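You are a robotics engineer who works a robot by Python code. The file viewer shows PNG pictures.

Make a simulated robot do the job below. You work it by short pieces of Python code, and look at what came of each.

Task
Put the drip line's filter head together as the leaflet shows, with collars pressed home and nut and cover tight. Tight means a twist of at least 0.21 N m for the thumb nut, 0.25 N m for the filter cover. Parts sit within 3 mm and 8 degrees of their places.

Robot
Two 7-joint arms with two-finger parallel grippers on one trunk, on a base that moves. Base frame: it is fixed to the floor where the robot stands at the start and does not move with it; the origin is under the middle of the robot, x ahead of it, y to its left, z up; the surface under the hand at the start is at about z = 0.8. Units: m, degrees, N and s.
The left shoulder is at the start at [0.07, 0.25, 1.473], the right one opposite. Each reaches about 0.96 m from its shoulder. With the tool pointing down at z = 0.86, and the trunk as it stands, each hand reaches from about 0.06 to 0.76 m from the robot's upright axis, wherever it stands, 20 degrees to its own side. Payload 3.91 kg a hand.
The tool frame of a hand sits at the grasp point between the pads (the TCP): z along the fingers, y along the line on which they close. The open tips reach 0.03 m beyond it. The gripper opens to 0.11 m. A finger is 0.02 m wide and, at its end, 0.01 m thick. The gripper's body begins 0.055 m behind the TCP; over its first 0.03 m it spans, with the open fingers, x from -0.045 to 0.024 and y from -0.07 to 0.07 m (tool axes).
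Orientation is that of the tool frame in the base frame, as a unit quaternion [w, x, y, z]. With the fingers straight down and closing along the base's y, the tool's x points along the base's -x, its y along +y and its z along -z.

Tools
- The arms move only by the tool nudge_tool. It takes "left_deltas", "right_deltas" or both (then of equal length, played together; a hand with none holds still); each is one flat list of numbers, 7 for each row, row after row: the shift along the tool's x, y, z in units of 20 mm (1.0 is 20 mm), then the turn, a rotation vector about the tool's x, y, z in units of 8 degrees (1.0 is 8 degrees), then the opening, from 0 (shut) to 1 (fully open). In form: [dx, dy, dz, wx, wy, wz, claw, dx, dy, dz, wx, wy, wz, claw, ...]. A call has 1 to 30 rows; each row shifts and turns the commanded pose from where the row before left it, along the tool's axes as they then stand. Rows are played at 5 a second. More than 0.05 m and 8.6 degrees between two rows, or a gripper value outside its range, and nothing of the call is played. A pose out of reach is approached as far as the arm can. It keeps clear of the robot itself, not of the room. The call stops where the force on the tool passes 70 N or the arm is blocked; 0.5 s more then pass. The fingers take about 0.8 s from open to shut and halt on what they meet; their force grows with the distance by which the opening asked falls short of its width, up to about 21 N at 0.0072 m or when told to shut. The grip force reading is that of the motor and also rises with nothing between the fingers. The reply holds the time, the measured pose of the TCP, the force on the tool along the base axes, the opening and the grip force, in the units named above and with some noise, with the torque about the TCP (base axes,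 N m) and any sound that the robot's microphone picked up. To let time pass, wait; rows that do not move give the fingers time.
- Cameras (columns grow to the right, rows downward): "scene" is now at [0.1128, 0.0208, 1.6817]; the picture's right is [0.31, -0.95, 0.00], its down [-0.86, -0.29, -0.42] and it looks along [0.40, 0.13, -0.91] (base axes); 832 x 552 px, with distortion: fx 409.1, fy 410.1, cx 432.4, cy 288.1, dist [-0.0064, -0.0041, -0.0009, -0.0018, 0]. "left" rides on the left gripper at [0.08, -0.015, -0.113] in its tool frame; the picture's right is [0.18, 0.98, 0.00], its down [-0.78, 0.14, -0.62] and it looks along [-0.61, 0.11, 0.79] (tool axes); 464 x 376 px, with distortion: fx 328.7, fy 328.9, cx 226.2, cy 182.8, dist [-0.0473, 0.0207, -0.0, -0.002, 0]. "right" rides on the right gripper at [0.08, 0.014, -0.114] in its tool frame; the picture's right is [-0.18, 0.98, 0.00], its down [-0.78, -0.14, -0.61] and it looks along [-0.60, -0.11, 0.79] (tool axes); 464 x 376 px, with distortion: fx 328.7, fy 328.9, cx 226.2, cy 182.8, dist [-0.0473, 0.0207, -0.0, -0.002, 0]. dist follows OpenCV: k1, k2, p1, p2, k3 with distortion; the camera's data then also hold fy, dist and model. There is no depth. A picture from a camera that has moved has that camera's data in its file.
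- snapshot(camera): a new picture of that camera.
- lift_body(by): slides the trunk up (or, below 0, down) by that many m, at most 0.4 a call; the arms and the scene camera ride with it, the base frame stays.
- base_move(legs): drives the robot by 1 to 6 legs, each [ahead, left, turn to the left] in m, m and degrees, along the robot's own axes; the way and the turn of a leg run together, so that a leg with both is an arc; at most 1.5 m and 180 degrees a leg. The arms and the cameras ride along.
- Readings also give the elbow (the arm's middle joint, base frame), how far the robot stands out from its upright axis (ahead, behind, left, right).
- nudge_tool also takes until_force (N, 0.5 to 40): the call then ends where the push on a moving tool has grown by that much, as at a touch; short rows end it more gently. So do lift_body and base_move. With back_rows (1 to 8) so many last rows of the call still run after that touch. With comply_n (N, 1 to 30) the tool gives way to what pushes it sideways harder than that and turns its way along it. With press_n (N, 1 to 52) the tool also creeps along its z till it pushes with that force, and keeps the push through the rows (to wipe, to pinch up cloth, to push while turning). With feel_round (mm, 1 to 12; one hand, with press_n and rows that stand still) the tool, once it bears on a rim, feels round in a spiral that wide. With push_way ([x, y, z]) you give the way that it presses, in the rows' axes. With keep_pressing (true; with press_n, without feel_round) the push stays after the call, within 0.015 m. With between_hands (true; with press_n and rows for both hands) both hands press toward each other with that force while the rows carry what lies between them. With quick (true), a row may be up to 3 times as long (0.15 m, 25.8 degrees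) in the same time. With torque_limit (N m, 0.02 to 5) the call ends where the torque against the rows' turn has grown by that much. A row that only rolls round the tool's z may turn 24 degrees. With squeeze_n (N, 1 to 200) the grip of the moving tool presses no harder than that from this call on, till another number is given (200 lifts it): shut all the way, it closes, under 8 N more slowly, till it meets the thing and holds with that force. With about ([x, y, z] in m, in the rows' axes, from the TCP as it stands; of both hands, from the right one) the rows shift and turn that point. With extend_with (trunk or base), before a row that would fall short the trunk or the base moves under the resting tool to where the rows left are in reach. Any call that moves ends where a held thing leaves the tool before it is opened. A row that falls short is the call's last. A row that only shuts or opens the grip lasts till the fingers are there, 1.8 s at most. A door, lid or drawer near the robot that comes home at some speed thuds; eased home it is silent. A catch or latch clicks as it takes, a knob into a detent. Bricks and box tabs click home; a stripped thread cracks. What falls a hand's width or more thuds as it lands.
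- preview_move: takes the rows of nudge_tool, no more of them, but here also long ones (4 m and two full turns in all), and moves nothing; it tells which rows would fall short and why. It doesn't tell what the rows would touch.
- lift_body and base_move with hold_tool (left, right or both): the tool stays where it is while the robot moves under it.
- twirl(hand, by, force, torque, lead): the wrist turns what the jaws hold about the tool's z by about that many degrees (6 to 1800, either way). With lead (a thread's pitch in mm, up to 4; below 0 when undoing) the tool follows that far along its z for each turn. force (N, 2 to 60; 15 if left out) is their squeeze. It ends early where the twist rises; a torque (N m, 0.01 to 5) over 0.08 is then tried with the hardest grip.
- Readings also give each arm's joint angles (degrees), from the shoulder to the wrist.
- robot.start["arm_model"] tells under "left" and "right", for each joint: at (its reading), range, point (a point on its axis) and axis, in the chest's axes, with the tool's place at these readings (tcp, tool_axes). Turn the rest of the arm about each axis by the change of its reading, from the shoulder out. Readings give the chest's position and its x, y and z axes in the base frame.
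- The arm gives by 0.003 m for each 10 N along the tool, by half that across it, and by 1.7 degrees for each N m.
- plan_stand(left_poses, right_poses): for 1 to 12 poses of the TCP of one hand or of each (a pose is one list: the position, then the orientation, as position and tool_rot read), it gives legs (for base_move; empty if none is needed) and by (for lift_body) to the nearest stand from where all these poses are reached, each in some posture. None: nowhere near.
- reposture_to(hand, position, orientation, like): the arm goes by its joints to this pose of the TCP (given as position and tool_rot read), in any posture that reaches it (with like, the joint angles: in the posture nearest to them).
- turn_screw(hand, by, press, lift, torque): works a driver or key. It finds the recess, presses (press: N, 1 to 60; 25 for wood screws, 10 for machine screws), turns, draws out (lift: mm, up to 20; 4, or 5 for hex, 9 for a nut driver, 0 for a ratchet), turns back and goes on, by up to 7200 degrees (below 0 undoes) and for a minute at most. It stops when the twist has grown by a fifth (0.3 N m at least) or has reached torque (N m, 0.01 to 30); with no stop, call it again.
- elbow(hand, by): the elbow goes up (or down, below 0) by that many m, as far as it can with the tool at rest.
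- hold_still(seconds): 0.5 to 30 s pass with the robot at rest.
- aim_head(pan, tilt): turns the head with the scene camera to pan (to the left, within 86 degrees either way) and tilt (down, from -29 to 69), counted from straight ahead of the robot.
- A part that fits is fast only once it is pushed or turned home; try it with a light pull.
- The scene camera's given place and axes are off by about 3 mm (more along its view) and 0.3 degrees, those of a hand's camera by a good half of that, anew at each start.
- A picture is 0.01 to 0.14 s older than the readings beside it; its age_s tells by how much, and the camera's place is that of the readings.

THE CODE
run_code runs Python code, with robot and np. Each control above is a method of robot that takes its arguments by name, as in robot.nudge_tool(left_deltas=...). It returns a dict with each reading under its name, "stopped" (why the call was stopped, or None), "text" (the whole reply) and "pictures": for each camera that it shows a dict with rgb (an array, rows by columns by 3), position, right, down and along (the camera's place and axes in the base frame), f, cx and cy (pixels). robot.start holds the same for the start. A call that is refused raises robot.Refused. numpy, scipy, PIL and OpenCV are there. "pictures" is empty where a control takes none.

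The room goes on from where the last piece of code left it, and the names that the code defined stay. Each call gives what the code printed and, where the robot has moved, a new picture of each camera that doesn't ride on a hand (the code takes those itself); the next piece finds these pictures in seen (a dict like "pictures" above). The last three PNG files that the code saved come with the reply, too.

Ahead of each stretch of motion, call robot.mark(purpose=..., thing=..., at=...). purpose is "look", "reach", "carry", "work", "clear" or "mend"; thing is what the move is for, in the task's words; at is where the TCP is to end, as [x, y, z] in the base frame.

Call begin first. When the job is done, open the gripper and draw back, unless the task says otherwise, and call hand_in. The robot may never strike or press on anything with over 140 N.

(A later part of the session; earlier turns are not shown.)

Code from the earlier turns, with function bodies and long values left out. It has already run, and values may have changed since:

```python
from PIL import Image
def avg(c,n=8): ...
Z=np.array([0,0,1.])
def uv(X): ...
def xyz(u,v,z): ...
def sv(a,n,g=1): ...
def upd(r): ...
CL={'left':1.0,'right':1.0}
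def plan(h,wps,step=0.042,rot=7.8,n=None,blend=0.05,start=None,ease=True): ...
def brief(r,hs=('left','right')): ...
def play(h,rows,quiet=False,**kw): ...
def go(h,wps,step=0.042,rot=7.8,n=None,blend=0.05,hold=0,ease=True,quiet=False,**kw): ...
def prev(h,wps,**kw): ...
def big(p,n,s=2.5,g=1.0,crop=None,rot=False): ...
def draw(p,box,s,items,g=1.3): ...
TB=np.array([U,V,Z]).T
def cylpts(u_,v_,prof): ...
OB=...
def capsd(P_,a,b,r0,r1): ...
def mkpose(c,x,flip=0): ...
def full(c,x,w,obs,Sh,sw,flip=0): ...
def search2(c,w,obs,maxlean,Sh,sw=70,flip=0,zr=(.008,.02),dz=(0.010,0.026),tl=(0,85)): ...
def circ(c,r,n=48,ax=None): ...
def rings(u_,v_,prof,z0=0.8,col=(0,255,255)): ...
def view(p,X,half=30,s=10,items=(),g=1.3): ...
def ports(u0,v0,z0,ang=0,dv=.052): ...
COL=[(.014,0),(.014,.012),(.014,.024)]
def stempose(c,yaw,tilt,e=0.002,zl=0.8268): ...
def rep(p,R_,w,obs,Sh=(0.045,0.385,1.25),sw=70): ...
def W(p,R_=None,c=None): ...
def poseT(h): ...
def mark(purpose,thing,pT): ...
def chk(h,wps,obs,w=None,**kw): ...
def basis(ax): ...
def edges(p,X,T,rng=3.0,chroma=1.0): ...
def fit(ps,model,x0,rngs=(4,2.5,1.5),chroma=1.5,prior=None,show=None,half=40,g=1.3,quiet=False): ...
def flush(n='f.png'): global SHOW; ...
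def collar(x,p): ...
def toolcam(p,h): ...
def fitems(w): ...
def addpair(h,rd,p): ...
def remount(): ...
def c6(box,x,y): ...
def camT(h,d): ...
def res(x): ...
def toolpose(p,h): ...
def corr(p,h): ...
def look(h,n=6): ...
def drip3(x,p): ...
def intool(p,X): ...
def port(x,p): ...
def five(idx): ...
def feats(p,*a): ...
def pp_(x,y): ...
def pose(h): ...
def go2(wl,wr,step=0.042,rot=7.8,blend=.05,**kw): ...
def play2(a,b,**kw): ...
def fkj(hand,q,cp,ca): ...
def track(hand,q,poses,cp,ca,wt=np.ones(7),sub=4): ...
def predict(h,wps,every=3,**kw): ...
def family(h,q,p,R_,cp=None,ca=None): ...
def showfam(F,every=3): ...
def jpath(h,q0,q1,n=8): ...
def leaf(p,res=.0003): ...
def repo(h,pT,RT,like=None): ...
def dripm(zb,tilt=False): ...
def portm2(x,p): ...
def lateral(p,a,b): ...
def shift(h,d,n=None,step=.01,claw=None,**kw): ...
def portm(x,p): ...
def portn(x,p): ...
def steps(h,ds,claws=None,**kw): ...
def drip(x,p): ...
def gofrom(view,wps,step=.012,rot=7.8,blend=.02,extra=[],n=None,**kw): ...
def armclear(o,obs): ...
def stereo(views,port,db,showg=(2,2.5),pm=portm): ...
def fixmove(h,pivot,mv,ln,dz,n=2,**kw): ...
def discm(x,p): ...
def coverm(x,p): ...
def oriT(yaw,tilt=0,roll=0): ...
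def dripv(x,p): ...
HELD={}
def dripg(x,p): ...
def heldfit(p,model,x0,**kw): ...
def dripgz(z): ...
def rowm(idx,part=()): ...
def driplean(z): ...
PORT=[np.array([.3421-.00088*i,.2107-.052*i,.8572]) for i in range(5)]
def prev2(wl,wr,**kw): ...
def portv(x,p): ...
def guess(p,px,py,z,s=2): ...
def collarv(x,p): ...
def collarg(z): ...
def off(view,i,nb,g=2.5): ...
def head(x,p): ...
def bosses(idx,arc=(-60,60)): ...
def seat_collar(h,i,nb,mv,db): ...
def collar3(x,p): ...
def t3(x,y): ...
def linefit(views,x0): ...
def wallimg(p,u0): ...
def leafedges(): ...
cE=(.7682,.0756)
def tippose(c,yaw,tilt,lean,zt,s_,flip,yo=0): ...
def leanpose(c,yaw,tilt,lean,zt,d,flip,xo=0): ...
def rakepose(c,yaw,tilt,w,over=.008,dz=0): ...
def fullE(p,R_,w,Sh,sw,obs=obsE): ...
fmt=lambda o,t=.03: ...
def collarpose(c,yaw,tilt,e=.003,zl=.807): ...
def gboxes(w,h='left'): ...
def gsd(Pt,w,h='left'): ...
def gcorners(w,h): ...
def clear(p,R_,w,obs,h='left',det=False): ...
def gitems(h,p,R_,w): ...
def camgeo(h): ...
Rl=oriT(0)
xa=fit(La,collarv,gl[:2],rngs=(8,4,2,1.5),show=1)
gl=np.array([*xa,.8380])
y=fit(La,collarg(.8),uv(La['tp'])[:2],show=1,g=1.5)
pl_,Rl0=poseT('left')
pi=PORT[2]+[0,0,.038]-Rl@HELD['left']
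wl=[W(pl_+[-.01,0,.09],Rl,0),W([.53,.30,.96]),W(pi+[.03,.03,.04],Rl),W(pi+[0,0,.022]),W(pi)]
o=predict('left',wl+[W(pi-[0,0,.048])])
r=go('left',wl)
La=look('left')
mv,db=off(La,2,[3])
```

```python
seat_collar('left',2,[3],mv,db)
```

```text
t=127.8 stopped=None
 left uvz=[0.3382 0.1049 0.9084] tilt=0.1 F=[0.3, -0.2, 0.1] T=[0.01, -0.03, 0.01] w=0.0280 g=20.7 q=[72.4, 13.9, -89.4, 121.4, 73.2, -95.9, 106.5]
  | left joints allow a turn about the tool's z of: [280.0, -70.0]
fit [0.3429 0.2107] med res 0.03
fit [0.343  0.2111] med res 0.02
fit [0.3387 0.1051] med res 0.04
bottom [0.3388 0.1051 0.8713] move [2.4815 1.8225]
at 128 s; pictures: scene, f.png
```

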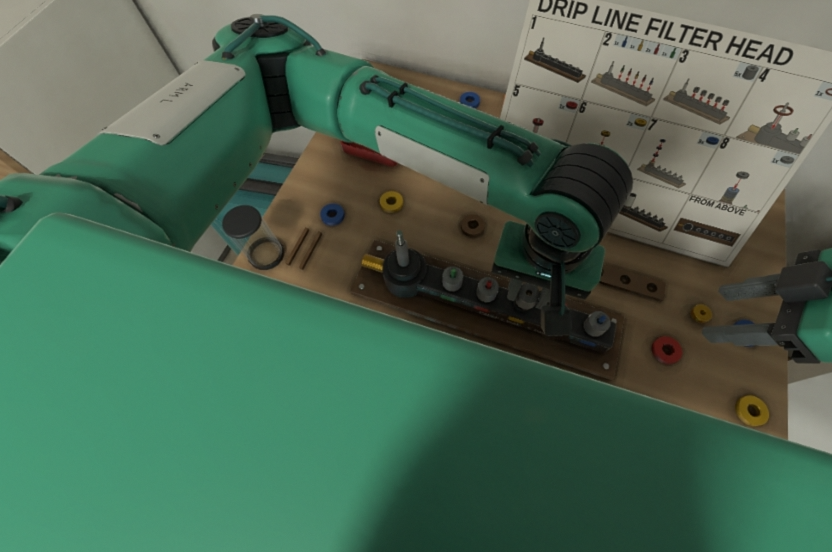

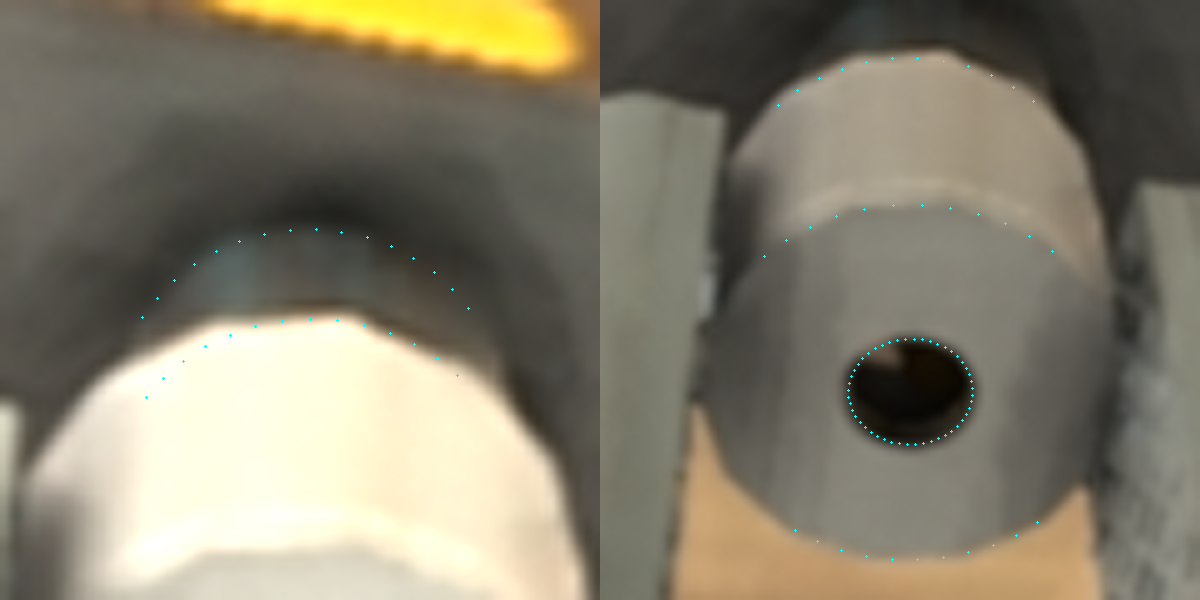

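```python
def finish_collar(h,i,nb):
    v_=look(h);mv,db=off(v_,i,nb)
    if np.hypot(*mv)>.0022: flush();return
    n=int((db[2]-.0015-.842)/.003)+1
    r=steps(h,[[mv[0],mv[1],-.0015]]+[[0,0,-.003]]*n,until_force=13)
    v_=look(h);print('collar bottom',uv(v_['tp']+v_['tR']@HELD[h]));flush();big(v_,'a.png',6,1.8,(130,50,330,200))
r=steps('left',[[.0024,.0018,0]])
finish_collar('left',2,[3])
```

```text
t=128.3 stopped=None
 left uvz=[0.3398 0.1081 0.9086] tilt=0.0 F=[-0.6, 0.4, -0.7] T=[0.0, -0.02, -0.02] w=0.0280 g=21.1 q=[72.5, 14.3, -89.2, 121.3, 73.3, -95.8, 106.0]
  | left joints allow a turn about the tool's z of: [280.0, -70.0]
fit [0.3426 0.2115] med res 0.03
fit [0.3427 0.2113] med res 0.01
fit [0.3411 0.1078] med res 0.06
bottom [0.3412 0.1078 0.8726] move [-0.2121 -0.4487]
t=131.2 stopped=stopped in row 11 (left hand): the force on the tool changed by as much as was asked; the commanded pose now lies on the row's line, as far along as the tool got
 left uvz=[0.3398 0.1065 0.8855] tilt=0.2 F=[-3.2, 2.2, 3.2] T=[-0.01, 0.0, -0.03] w=0.0280 g=21.4 q=[71.1, 14.4, -91.7, 120.1, 70.7, -93.7, 105.2]
  | left joints allow a turn about the tool's z of: [280.0, -70.0]
  | heard: snap
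  | stopped in row 11 (left hand): the force on the tool changed by as much as was asked; the commanded pose now lies on the row's line, as far along as the tool got
collar bottom [0.3406 0.1066 0.8495]
at 131 s; pictures: scene, f.png, a.png
```

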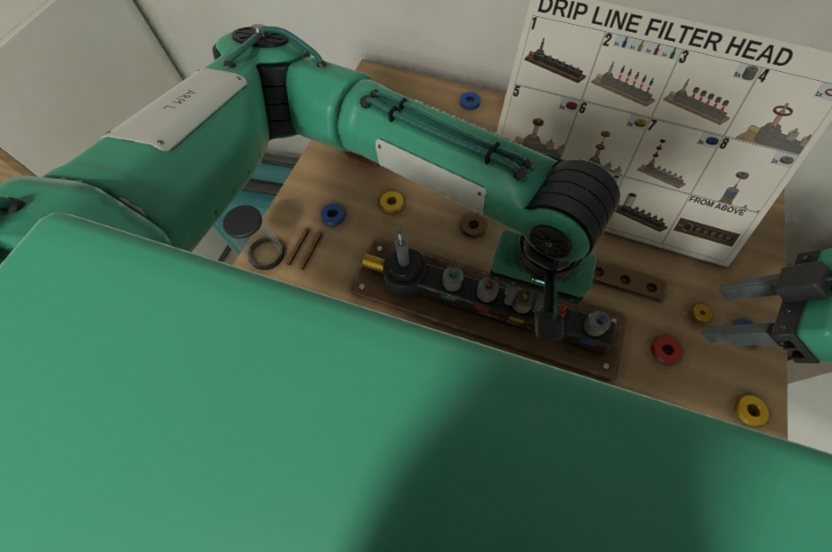

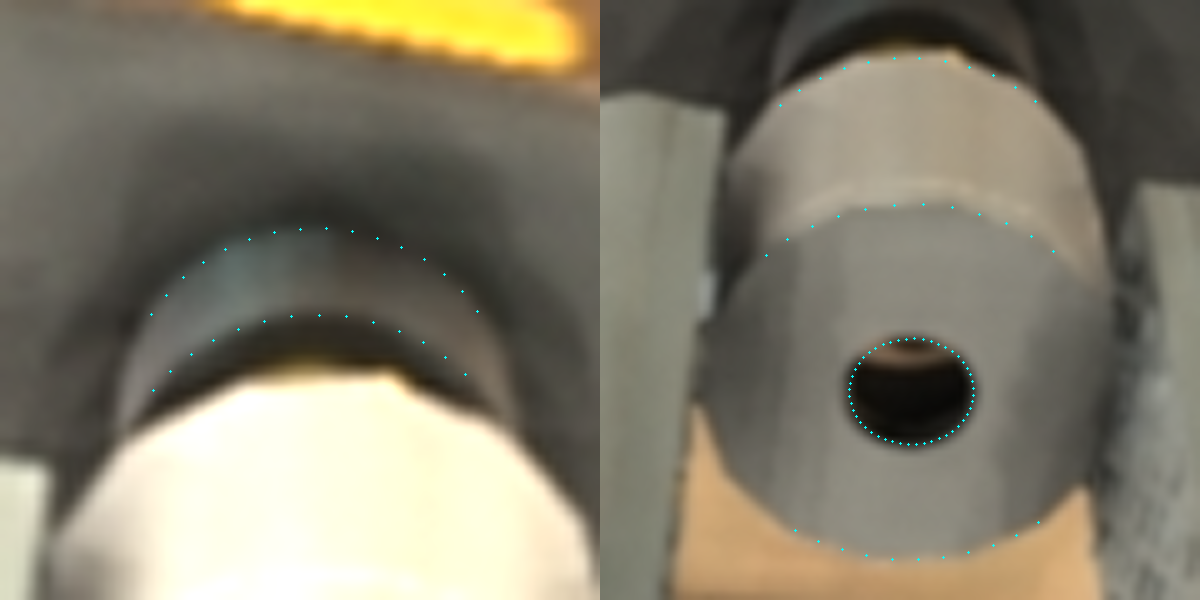

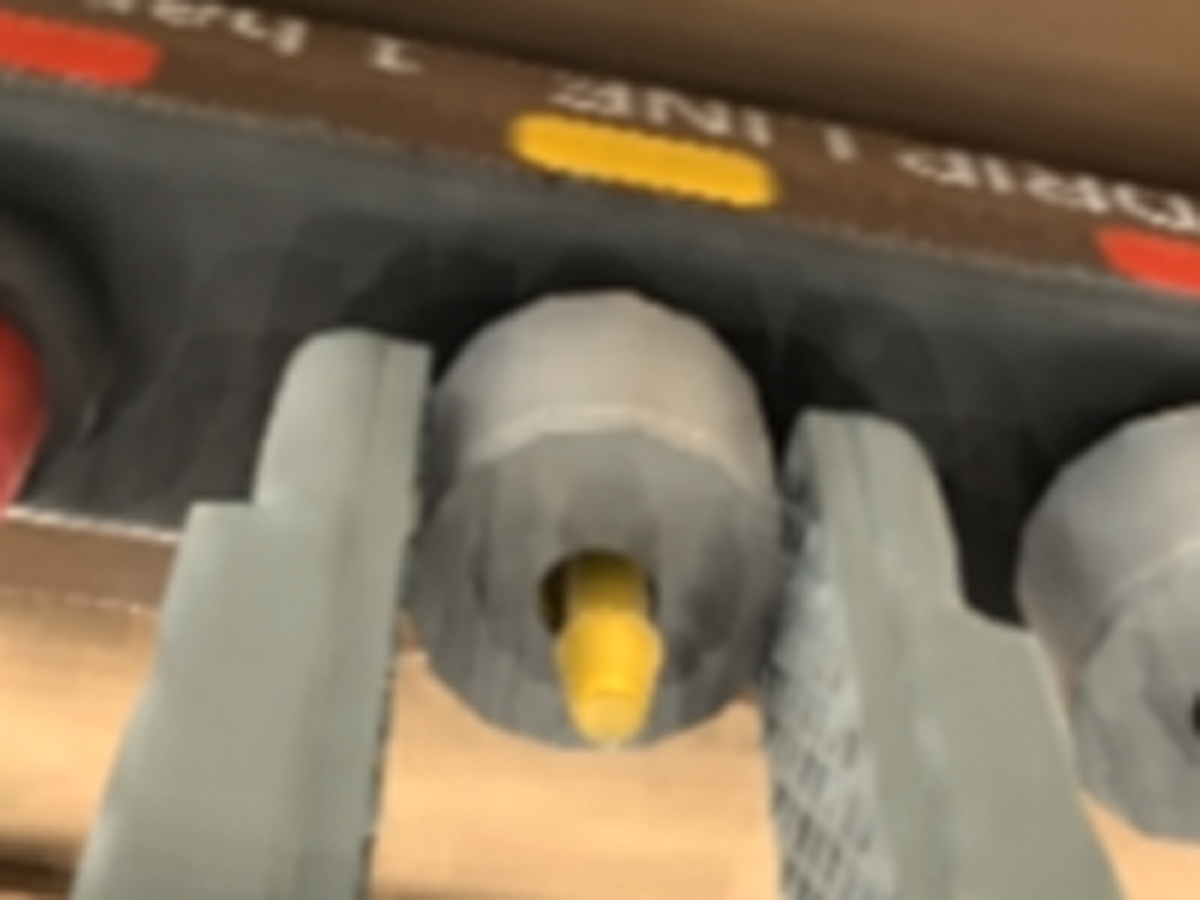

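```python
pl_,Rl0=poseT('left');WR=.003;cr=WR/.11
def RP(c,yaw,tilt,dz=0,over=.008):
    p,R_=rakepose(c,yaw,tilt,WR,over,dz);return W(p,R_,cr)
OB['collarE']=cylpts(*cE,COL)
A_=RP((.735,.29),-70,55,.13);B_=RP((.760,.135),-78,62,.045);C_=RP(cE,-80,65,.009);D_=RP(cE,-80,65,0)
c1=(.761,.146)
drag=[RP((.766,.10),-77,60),RP(c1,-68,50)]
wl=[W(pl_+[0,0,.075],Rl0,.36),W([.52,.30,1.02],oriT(-35,25,-35),.2),A_,B_]
def chk2(poses,obs,w):
    m={}
    for q,Q,c in poses:
        for k,v in clear(TB.T@q,TB.T@Q,w,obs).items(): m[k]=min(m.get(k,9),v)
    print('clearance',fmt(m,.05))
def seq(st_,wps,**kw): return plan('left',wps,step=.006,rot=1.5,ease=False,start=(st_[0],st_[1]),**kw)[1]
CL['left']=.36
chk('left',wl,['orange','collarE','bdisc','plate','spindle'])
chk2(seq(B_,[C_]),['orange','collarE','bdisc','plate'],WR)
chk2(seq(C_,[D_]+drag,blend=.003),['orange','bdisc','plate'],WR)
o=predict('left',wl+[C_,D_]+drag,every=2);armclear(o,['leaf','cover','spindle']);prev('left',wl+[C_,D_]+drag);CL['left']=0
out=[]
for yaw in range(-80,-45,3):
    for tilt in range(36,56,2):
        o_=fullE(*collarpose(c1,yaw,tilt),.04,(.045,.385,1.186),90)[0];o_['table']+=.015;out.append((min(o_.values()),yaw,tilt,o_))
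for a in sorted(out,key=lambda a:-a[0])[:4]: print(a[1:3],fmt(a[3]))
```

```text
clearance {'wall': 18.8, 'leaf': -1.5, 'orange': 26.0, 'collarE': 47.0}
clearance {'wall': 8.4, 'table': 23.3, 'leaf': 7.8, 'orange': 21.3, 'collarE': 6.9}
clearance {'wall': 8.4, 'table': 15.4, 'leaf': 9.2, 'orange': 12.9}
0 [ 73.  15. -89. 121.  74. -95. 105.] elbow [0.417 0.467 1.072] wrist [0.339 0.106 1.098]
2 [ 78.  20. -83. 124.  78. -97. 102.] elbow [0.417 0.505 1.109] wrist [0.356 0.143 1.159]
4 [ 79.  33. -80. 126.  75. -92.  91.] elbow [0.384 0.584 1.123] wrist [0.391 0.217 1.174]
6 [ 78.  44. -77. 124.  73. -85.  79.] elbow [0.34  0.647 1.131] wrist [0.427 0.291 1.186]
8 [ 76.  50. -73. 116.  75. -73.  67.] elbow [0.308 0.678 1.125] wrist [0.486 0.358 1.182]
10 [ 71.  46. -69. 100.  85. -62.  58.] elbow [0.318 0.663 1.098] wrist [0.567 0.394 1.15 ]
12 [ 66.  39. -63.  82.  98. -57.  46.] elbow [0.339 0.626 1.066] wrist [0.645 0.421 1.108]
14 [ 63.  28. -60.  66. 106. -55.  34.] elbow [0.367 0.561 1.031] wrist [0.696 0.391 1.05 ]
16 [ 61.  18. -59.  55. 108. -54.  25.] elbow [0.385 0.493 1.009] wrist [0.716 0.327 0.999]
18 [ 61.   5. -56.  38. 112. -55.  11.] elbow [0.397 0.407 1.001] wrist [0.734 0.263 0.946]
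20 [ 61.   9. -62.  44. 105. -49.  23.] elbow [0.395 0.432 1.001] wrist [0.722 0.266 0.949]
22 [ 63.  14. -69.  52.  98. -46.  39.] elbow [0.394 0.468 1.014] wrist [0.708 0.276 0.968]
arm clearance {'leaf': 25, 'cover': 36, 'spindle': 55}
23 rows: every row is in reach
(-65, 40) {'wall': 14.7, 'table': 22.0, 'leaf': 14.0, 'orange': 20.6}
(-65, 42) {'wall': 16.0, 'table': 22.0, 'leaf': 13.9, 'orange': 18.2}
(-65, 44) {'wall': 17.3, 'table': 22.0, 'leaf': 13.9, 'orange': 15.8}
(-68, 44) {'wall': 14.3, 'table': 22.0, 'leaf': 13.6, 'orange': 15.8}
at 131 s; pictures: scene
```

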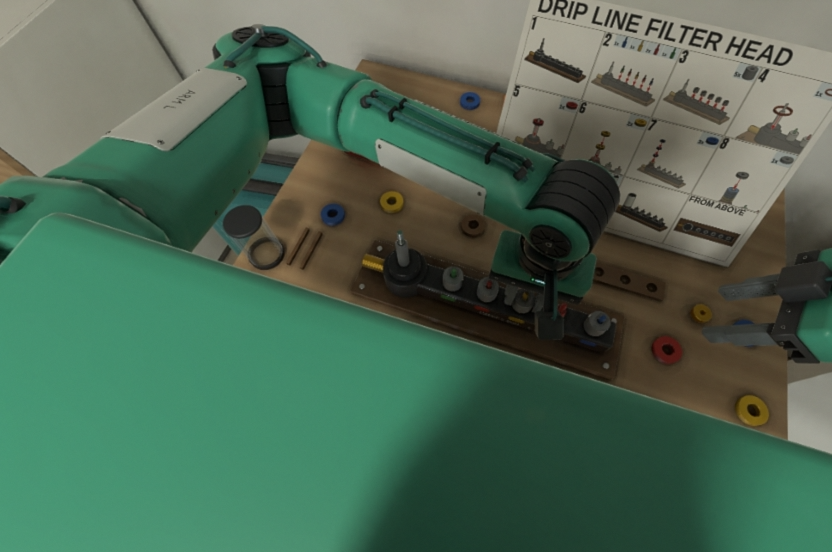

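```python
A0=RP((.70,.33),-68,52,.13);A_=RP((.755,.235),-78,60,.06);B_=RP((.762,.135),-79,63,.035)
wl=[W(pl_+[0,0,.075],Rl0,.36),W([.50,.29,1.01],oriT(-33,24,-40),.2),A0,A_,B_]
CL['left']=.36
chk('left',wl,['orange','collarE','bdisc','plate','spindle'],blend=.04)
chk2(seq(B_,[C_]),['orange','collarE','bdisc','plate'],WR)
o=predict('left',wl+[C_,D_]+drag,every=4,blend=.04);armclear(o,['leaf','cover','spindle']);prev('left',wl+[C_,D_]+drag);CL['left']=0
```

```text
clearance {'wall': 16.2, 'leaf': 10.7, 'orange': 14.0, 'collarE': 38.7}
clearance {'wall': 8.4, 'table': 23.3, 'leaf': 9.5, 'orange': 15.7, 'collarE': 6.8}
0 [ 73.  15. -90. 121.  74. -95. 105.] elbow [0.417 0.467 1.071] wrist [0.339 0.106 1.098]
4 [ 78.  32. -81. 127.  74. -92.  95.] elbow [0.384 0.583 1.119] wrist [0.385 0.216 1.17 ]
8 [ 74.  51. -73. 118.  74. -73.  76.] elbow [0.303 0.682 1.12 ] wrist [0.473 0.357 1.173]
12 [ 64.  44. -63.  84. 100. -56.  48.] elbow [0.318 0.65  1.065] wrist [0.63  0.453 1.1  ]
16 [ 61.  20. -58.  53. 112. -58.  19.] elbow [0.38  0.509 1.01 ] wrist [0.723 0.369 0.99 ]
20 [ 61.   4. -58.  34. 112. -53.  10.] elbow [0.398 0.394 1.001] wrist [0.733 0.253 0.931]
23 [ 63.  15. -70.  52.  99. -45.  39.] elbow [0.396 0.469 1.017] wrist [0.708 0.276 0.968]
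arm clearance {'leaf': 26, 'cover': 34, 'spindle': 59}
24 rows: every row is in reach
at 131 s; pictures: scene
```

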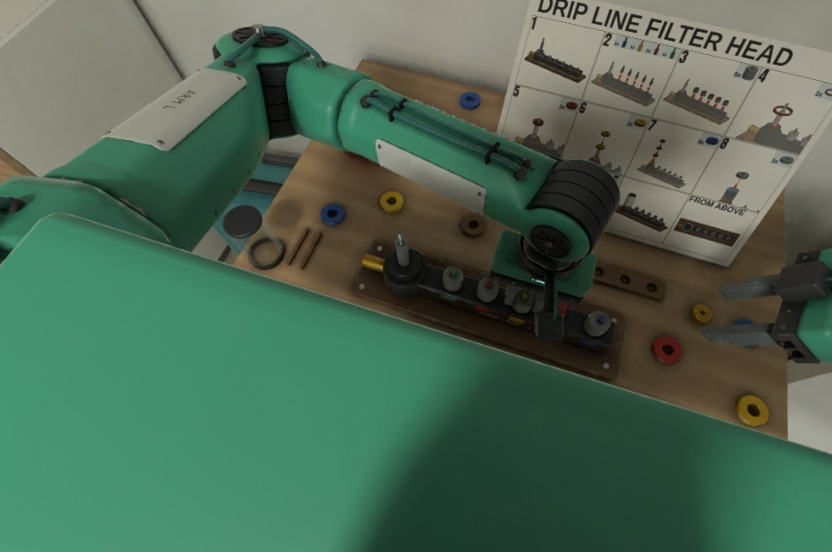

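```python
A_=RP((.752,.255),-77,59,.068)
wl=[W(pl_+[0,0,.075],Rl0,.36),W([.50,.29,1.01],oriT(-33,24,-40),.2),A0,A_]
mark('clear','fourth collar',pl_+[0,0,.07])
r=play('left',[[0,0,0,0,0,0,.36]],quiet=True)
chk('left',wl,['orange','bdisc','plate','spindle'],blend=.04)
mark('reach','last collar behind the leaflet, to rake it out',TB.T@D_[0])
r=go('left',wl,blend=.04,hold=1);print(TB.T@A_[0],uv(np.array(r['left_elbow'])))
La=look('left')
it=rings(*cE,[(.014,0),(.014,.0225),(.004,.0225)])+rings(.7705,.2308,[(.007,0),(.007,.023)])+[(np.array([xyz(.7195-.29*z,.136,.8+z) for z in np.linspace(.005,.2,30)]),[(i,i+1) for i in range(0,28,2)],(255,0,0))]
sv(draw(La,(0,0,464,260),3,it),'l.png')
```

```text
clearance {'wall': 29.0, 'orange': 43.7}
t=136.7 stopped=None
 left uvz=[0.7513 0.2549 0.909 ] tilt=59.0 F=[0.3, 0.6, -0.4] T=[0.0, 0.01, -0.01] w=0.0033 g=0.0 q=[60.8, 26.4, -58.2, 58.5, 111.8, -58.9, 21.6]
  | left joints allow a turn about the tool's z of: [190.0, -170.0]
[0.7523 0.2537 0.9121] [0.3687 0.5538 1.0171]
at 137 s; pictures: scene, l.png
```

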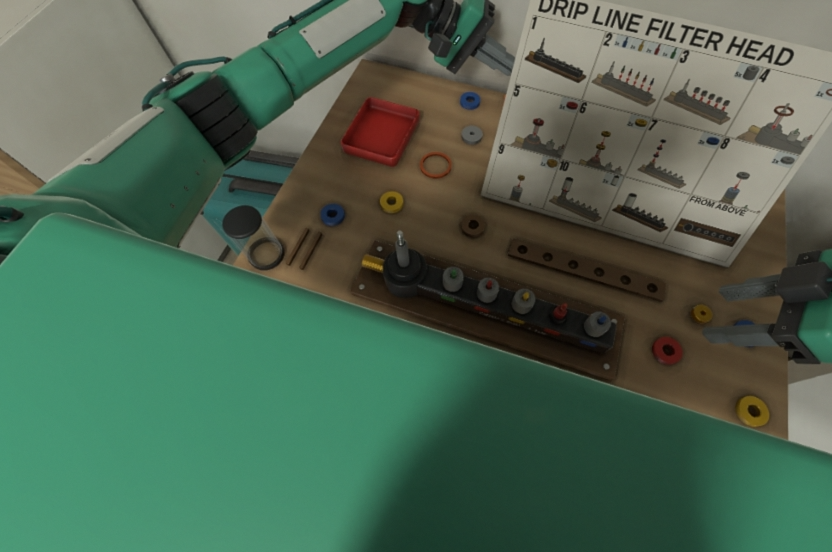

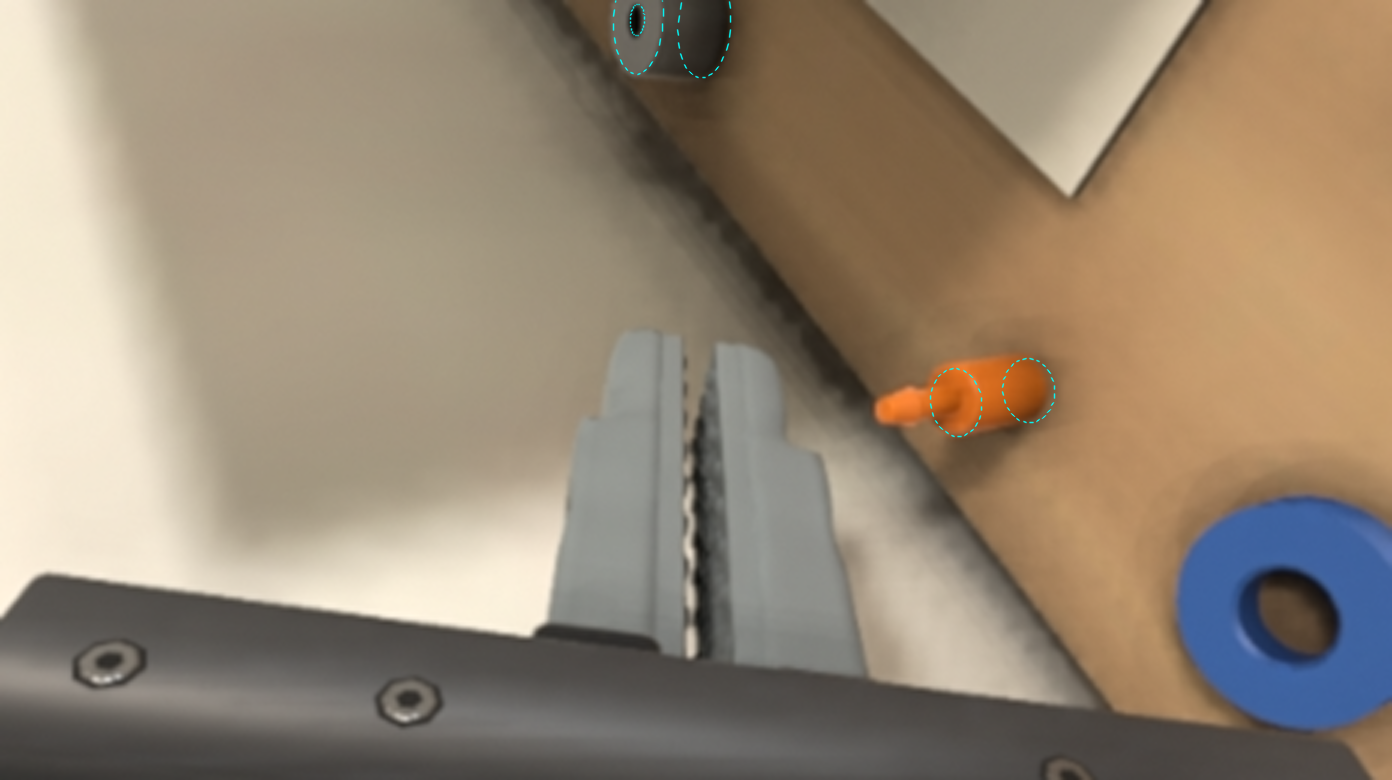

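```python
print(list(OB.keys()))
print(cE, WR, cr)
print(poseT('left'))
```

```text
['orange', 'red', 'blue', 'collarE', 'bdisc', 'plate', 'collarC', 'spindle', 'cover', 'door', 'leaf', 'p4', 'collarB', 'nut']
(0.7682, 0.0756) 0.003 0.027272727272727275
(array([0.7513, 0.2549, 0.909 ]), array([[-0.9752, -0.1172,  0.1879],
       [-0.2214,  0.5015, -0.8364],
       [ 0.0038, -0.8572, -0.515 ]]))
at 137 s; pictures: none, as the robot has not moved
```

```python
La=look('left'); 
it=rings(cE[0],cE[1],[(.0141,0),(.0141,.0225)])+rings(.7705,.2308,[(.012,0)])
H,W_=La['rgb'].shape[:2]
Image.fromarray(draw(La,(0,0,W_,H),2.5,it,1.5)).save('a.png')
c1=(0.761,0.146)
B_=RP((.762,.135),-79,63,.035);C_=RP(cE,-80,65,.009);D_=RP(cE,-80,65,0)
drag=[RP((.766,.10),-77,60),RP(c1,-68,50)]
for n_,w in zip('BCDEF',[B_,C_,D_]+drag): print(n_,uv(w[0]))
chk('left',[B_,C_],['orange','collarE','bdisc','plate'],w=WR)
chk2(seq(C_,[D_]+drag),['orange','bdisc','plate'],WR)
o=predict('left',[B_,C_],step=.01)
armclear(o,['cover','spindle','leaf'])
prev('left',[B_,C_,D_]+drag,step=.02)
```

```text
B [0.762  0.1352 0.8782]
C [0.768  0.0765 0.8517]
D [0.768  0.0765 0.8427]
E [0.7662 0.0991 0.8439]
F [0.7628 0.1415 0.8458]
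clearance {'wall': 8.4, 'table': 23.3, 'leaf': 9.5, 'orange': 13.3, 'collarE': 6.9}
clearance {'wall': 8.4, 'table': 15.6, 'leaf': 9.2, 'orange': 12.9}
0 [ 61.  25. -58.  57. 112. -59.  21.] elbow [0.371 0.543 1.017] wrist [0.716 0.409 1.005]
3 [ 61.  22. -58.  55. 112. -58.  20.] elbow [0.377 0.524 1.012] wrist [0.719 0.383 0.995]
6 [ 61.  19. -58.  53. 112. -57.  19.] elbow [0.383 0.503 1.007] wrist [0.723 0.357 0.985]
9 [ 61.  16. -58.  50. 112. -56.  18.] elbow [0.388 0.481 1.004] wrist [0.726 0.331 0.976]
12 [ 61.  12. -58.  46. 112. -55.  15.] elbow [0.393 0.456 1.002] wrist [0.729 0.305 0.965]
15 [ 61.   8. -58.  41. 113. -55.  12.] elbow [0.397 0.428 1.001] wrist [0.733 0.28  0.952]
18 [ 61.   4. -57.  34. 114. -55.   8.] elbow [0.4   0.395 1.002] wrist [0.737 0.255 0.937]
20 [ 61.   2. -56.  31. 114. -55.   6.] elbow [0.401 0.382 1.005] wrist [0.738 0.246 0.932]
arm clearance {'cover': 33, 'spindle': 52, 'leaf': 19}
15 rows: every row is in reach
at 137 s; pictures: scene, a.png
```

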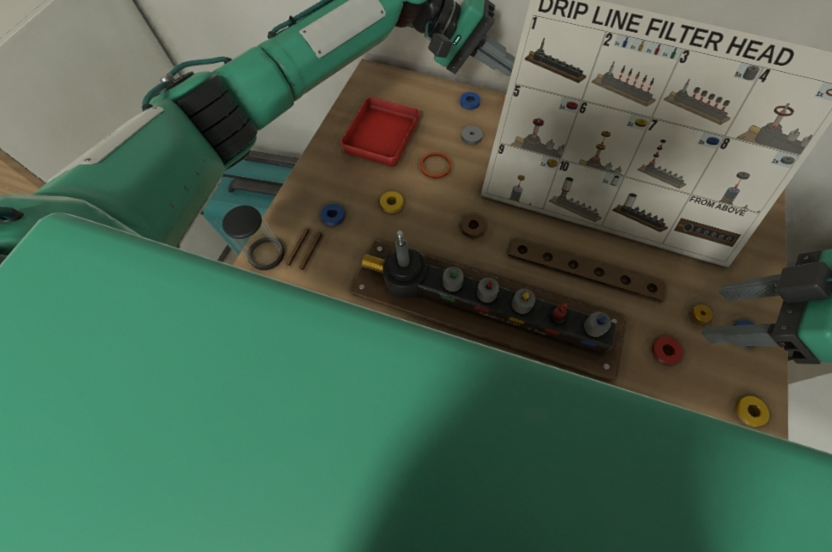

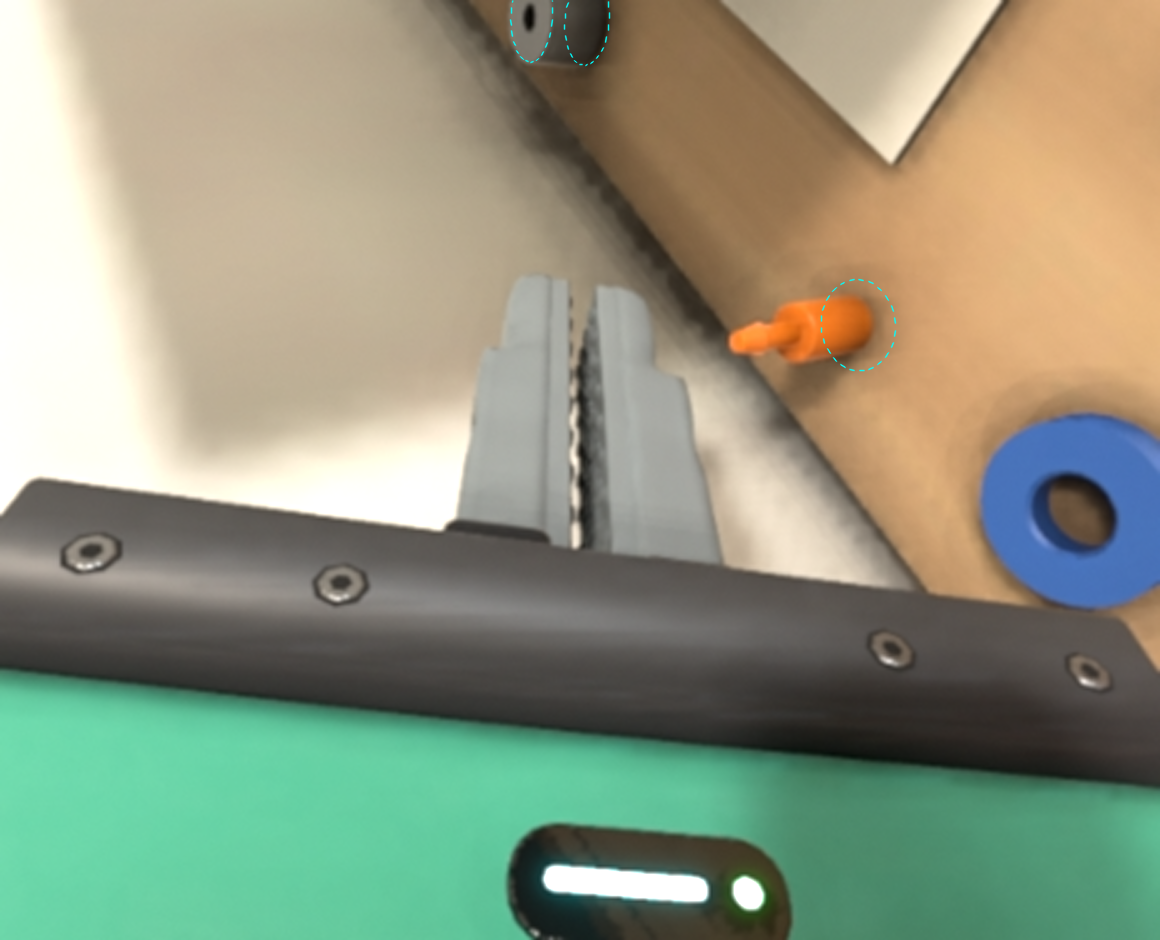

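```python
mark('reach','last grey collar behind the leaflet',uv(C_[0]))
r=go('left',[B_],step=.01,until_force=3)
print(r['text'])
Lb=look('left');print(uv(Lb['tp']), TB.T@Lb['tR']-TB.T@B_[1])
Image.fromarray(draw(Lb,(0,0,W_,H),2.5,it,1.5)).save('a.png')
```

```text
t=142.1 stopped=None
 left uvz=[0.7632 0.1328 0.878 ] tilt=62.9 F=[-0.5, -0.2, -0.2] T=[-0.01, 0.01, 0.02] w=0.0033 g=0.0 q=[60.3, 11.9, -57.8, 46.6, 111.4, -54.6, 15.9]
  | left joints allow a turn about the tool's z of: [190.0, -160.0]
time_s: 142.1
left_position: [0.7392, 0.2315, 0.8783]
left_tool_rot: [0.084, -0.136, 0.842, -0.515]
left_wrist_force: [-0.5, -0.2, -0.2]
left_ft_torque: [-0.01, 0.01, 0.02]
left_gripper_width: 0.0033
left_finger_force: 0.0
left_joint angles: [60.3, 11.9, -57.8, 46.6, 111.4, -54.6, 15.9]
left_elbow: [0.3302, 0.504, 1.0024]
right_position: [0.3784, -0.0813, 0.9493]
right_tool_rot: [0.176, -0.64, 0.732, 0.154]
right_wrist_force: [0.8, -0.4, -0.8]
right_ft_torque: [-0.02, 0.01, -0.01]
right_gripper_width: 0.0546
right_finger_force: 0.1
right_joint angles: [8.1, 61.6, -9.7, 137.8, 81.3, -85.4, -24.4]
right_elbow: [0.1511, -0.443, 1.0021]
left joints allow a turn about the tool's z of: [190.0, -160.0]
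trunk travel left (down, up): [-0.622, 0.318]
robot x, y, heading: [-0.0421, 0.1328, 7.5]
stands out: [0.824, 0.29, 0.401, 0.688]
chest position: [-0.0384, 0.1333, 1.187]
chest axes: [[0.9912, 0.1322, -0.0035], [-0.1321, 0.9912, 0.0012], [0.0037, -0.0007, 1.0]]
head pan, tilt: [18.3, 65.1]
[0.7632 0.1326 0.8777] [[-0.0003  0.0022 -0.0009]
 [ 0.0018  0.0018  0.0005]
 [-0.0019  0.0007 -0.0013]]
at 142 s; pictures: scene, a.png
```

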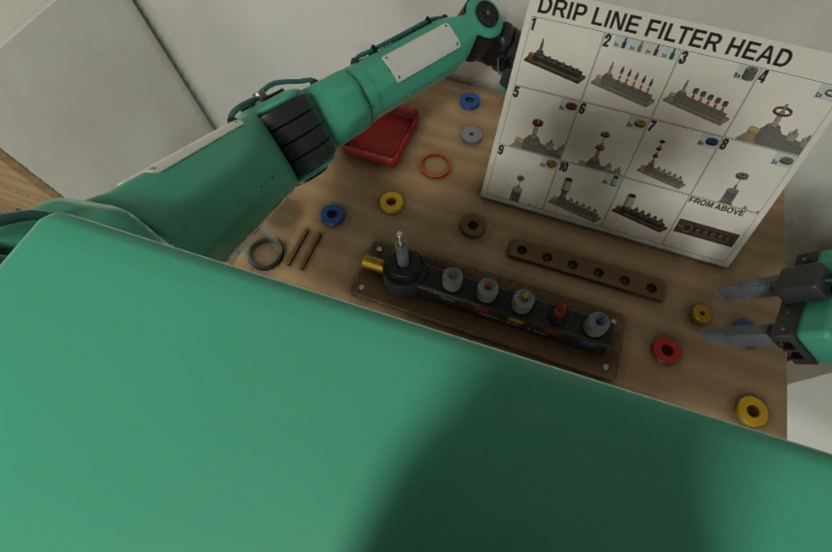

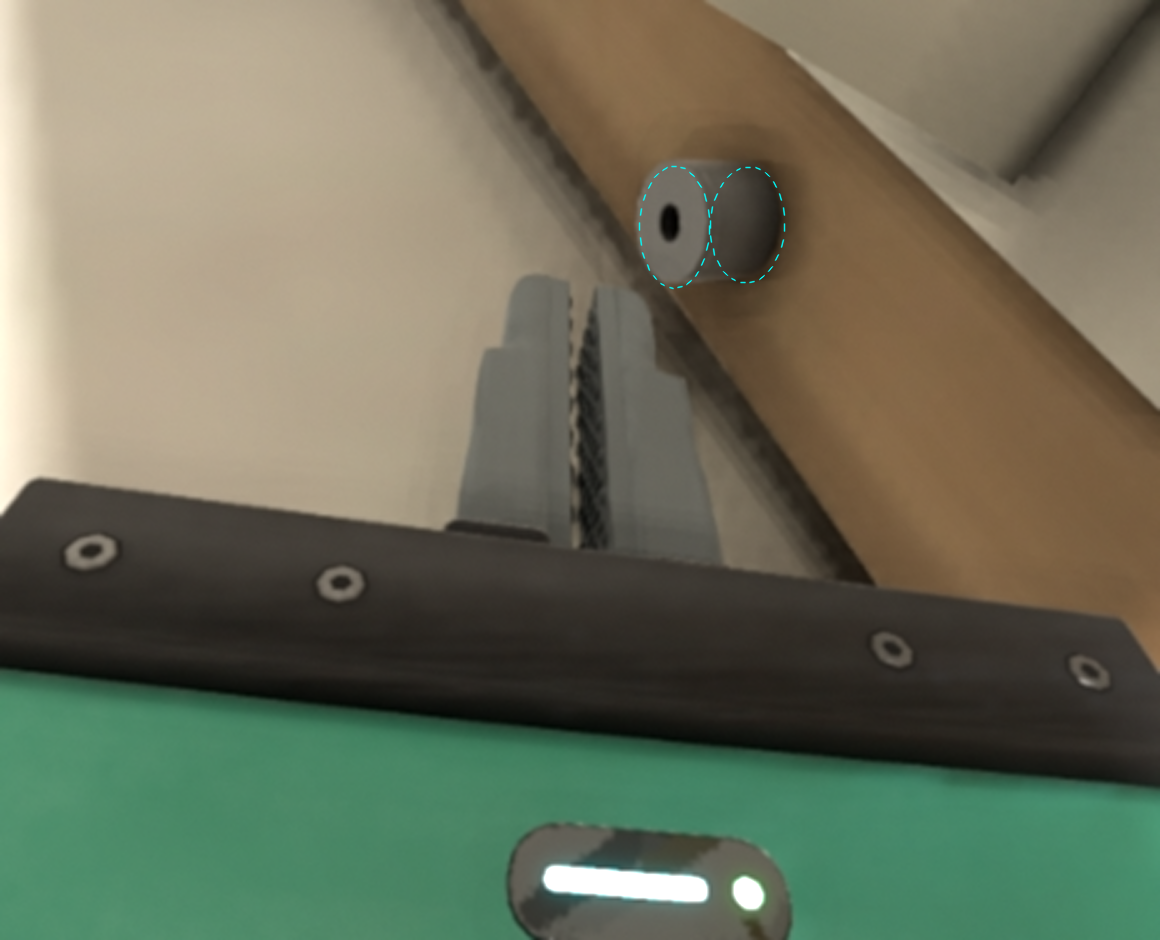

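```python
def collaro(x,p): return xyz(x[0],x[1],.8),Z,[('s',.0141,.003,.0141,.02),('c',.0141,0,'near'),('c',.0141,.0225,'all'),('c',.0042,.0225,'all')]
x=fit(Lb,collaro,cE,show=1,g=1.6);x2=fit(La,collaro,cE,show=1,g=1.6)
x3=fit(Lb,lambda x,p:(xyz(x[0],x[1],.8+x[2]),Z,collaro(x,p)[2]),[*cE,0],show=1,g=1.6)
flush()
```

```text
fit [0.7679 0.074 ] med res 0.06
fit [0.7686 0.0749] med res 0.00
fit [0.7671 0.075  0.001 ] med res 0.08
at 142 s; pictures: f.png
```

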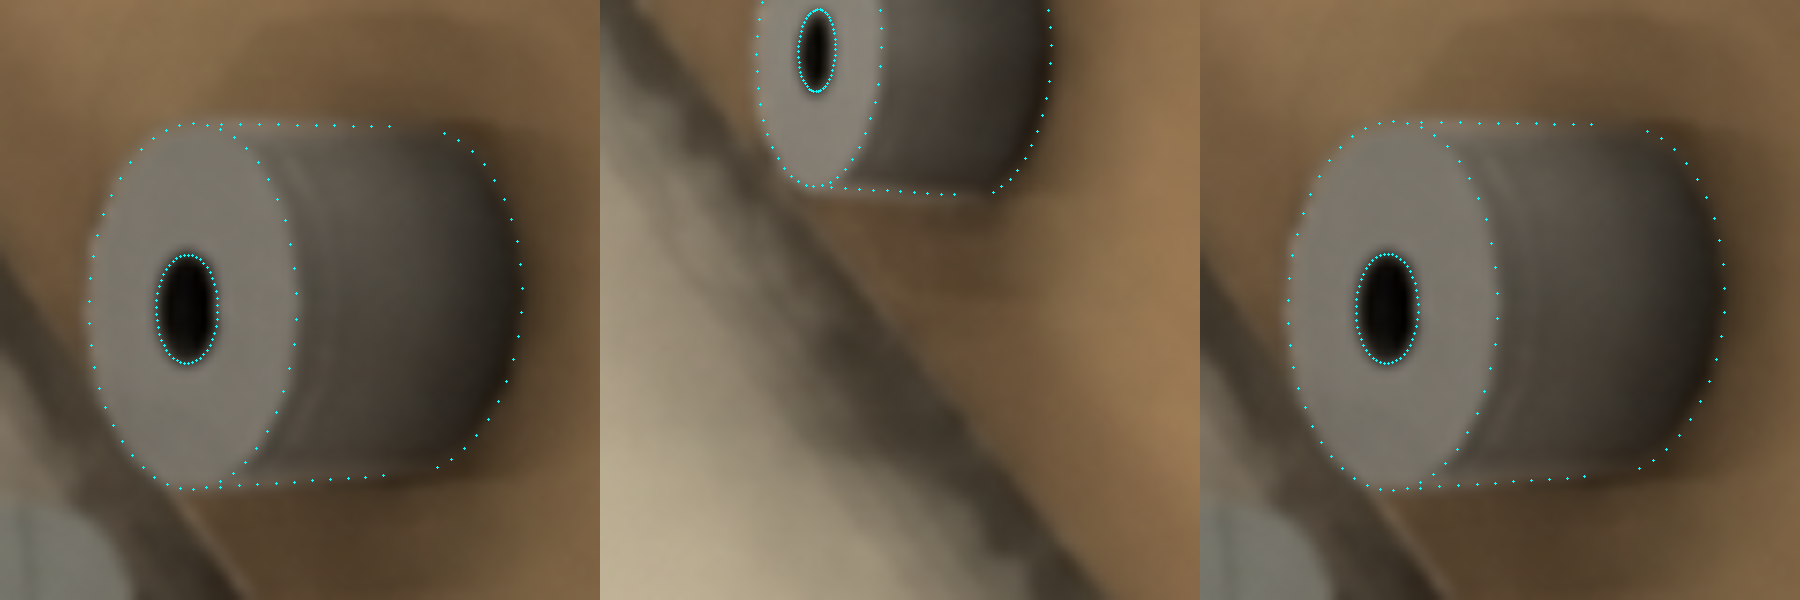

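```python
cE=(0.7678,0.0745)
C_=RP(cE,-80,65,.008);D_=RP(cE,-80,65,0)
r=gofrom(Lb,[C_],step=.008,until_force=3)
Lc=look('left');print(uv(Lc['tp']),uv(C_[0]))
it=rings(cE[0],cE[1],[(.0141,0),(.0141,.0225)])
Image.fromarray(draw(Lc,(0,0,W_,H),2.5,it,1.8)).save('a.png')
x=fit(Lc,lambda x,p:(xyz(x[0],x[1],.8),Z,[('s',.0141,.003,.0141,.012),('c',.0141,0,'near')]),cE,show=1,g=1.8);flush()
```

```text
t=145.2 stopped=None
 left uvz=[0.7685 0.077  0.8522] tilt=65.3 F=[0.6, 0.5, -0.2] T=[-0.04, 0.0, -0.01] w=0.0033 g=0.0 q=[60.4, 2.3, -54.8, 33.8, 112.3, -54.6, 7.5]
  | left joints allow a turn about the tool's z of: [180.0, -170.0]
[0.769  0.0774 0.852 ] [0.7676 0.0754 0.8507]
fit [0.7679 0.0743] med res 0.07
at 145 s; pictures: scene, a.png, f.png
```

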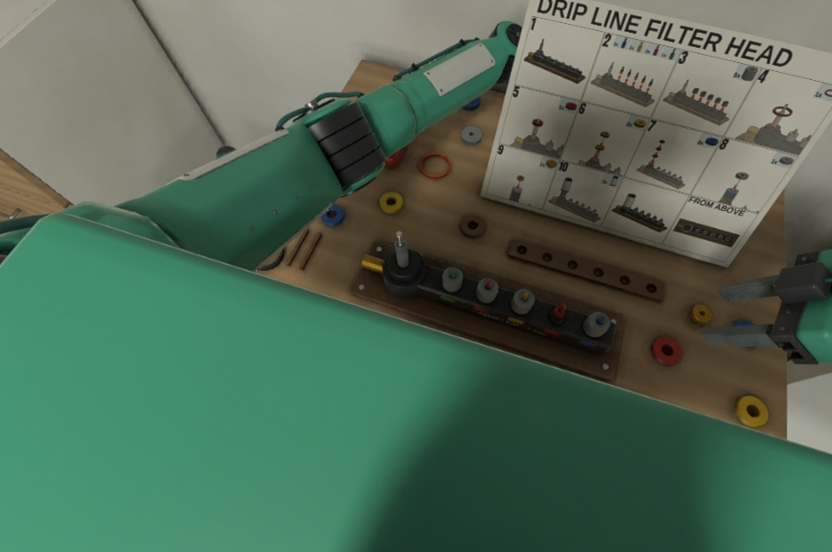

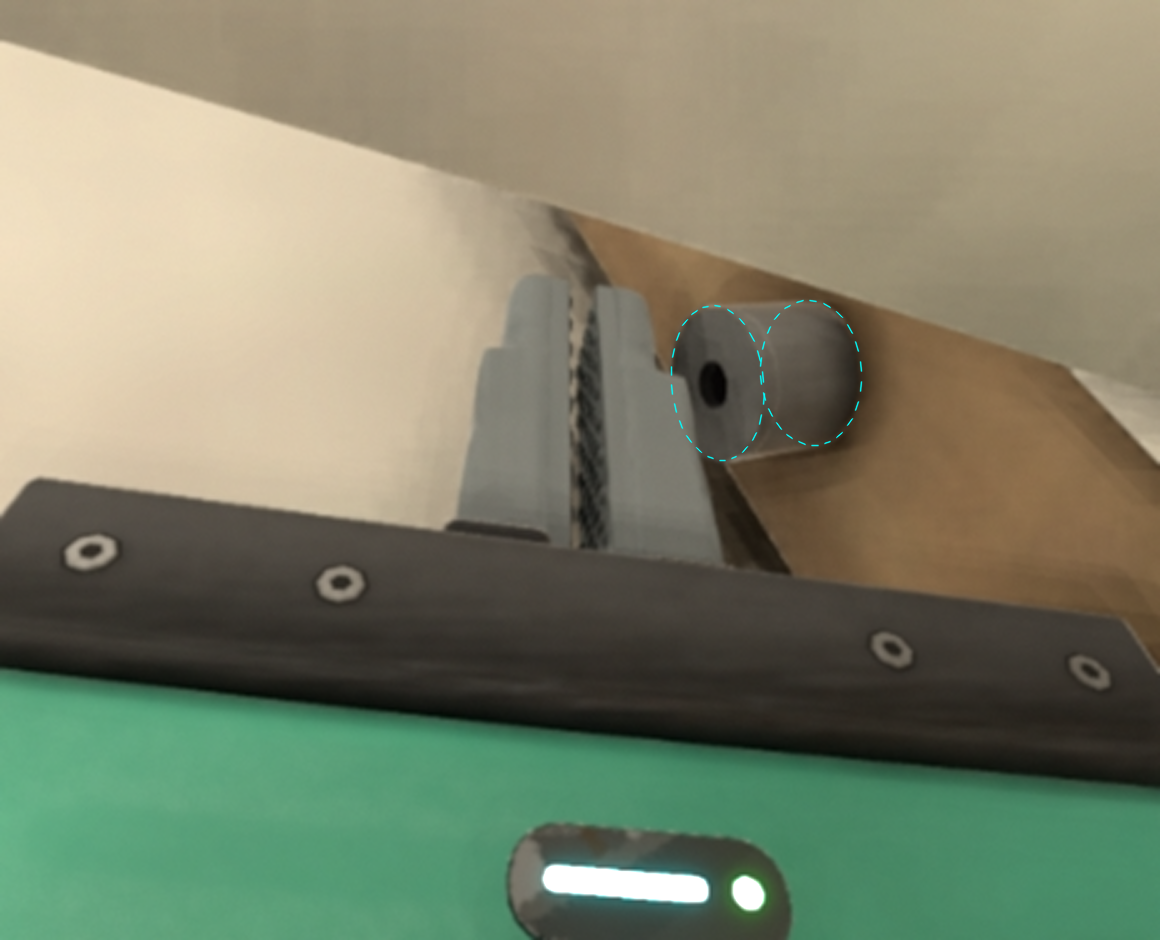

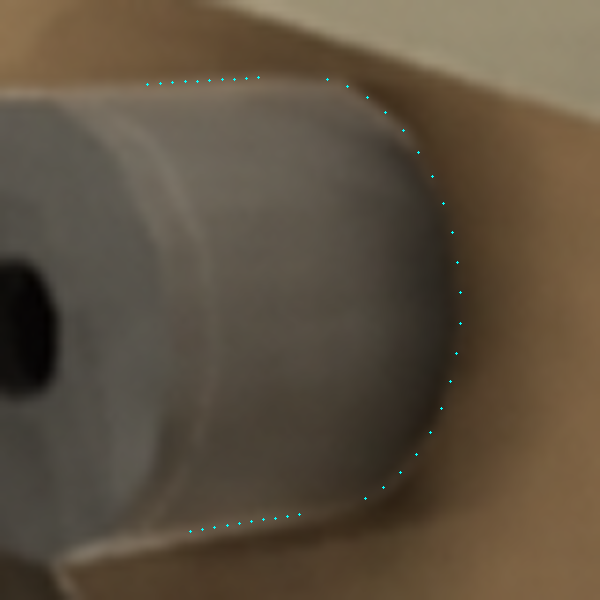

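```python
d=uv(D_[0])-uv(Lc['tp']);print(d)
r=steps('left',[[d[0]*.5,d[1]*.5,-.003],[d[0]*.5,d[1]*.5,-.003]]+[[0,0,-.0012]]*4,until_force=2)
Ld=look('left');print(uv(Ld['tp']),uv(D_[0]))
Image.fromarray(draw(Ld,(0,0,W_,H),2.5,it,1.8)).save('a.png')
def collarlow(x,p): return xyz(x[0],x[1],.8),Z,[('s',.0141,.003,.0141,.012),('c',.0141,0,'near')]
x=fit(Ld,collarlow,cE,show=1,g=1.8);flush()
```

```text
[-0.0013 -0.0021 -0.0093]
t=146.7 stopped=None
 left uvz=[0.7676 0.074  0.8413] tilt=65.4 F=[0.3, -0.3, 0.7] T=[0.0, -0.02, 0.02] w=0.0032 g=0.0 q=[60.0, 1.2, -54.2, 31.8, 112.4, -54.7, 5.8]
  | left joints allow a turn about the tool's z of: [180.0, -170.0]
[0.7691 0.0741 0.8417] [0.7676 0.0754 0.8427]
fit [0.7686 0.0754] med res 0.02
at 147 s; pictures: scene, a.png, f.png
```

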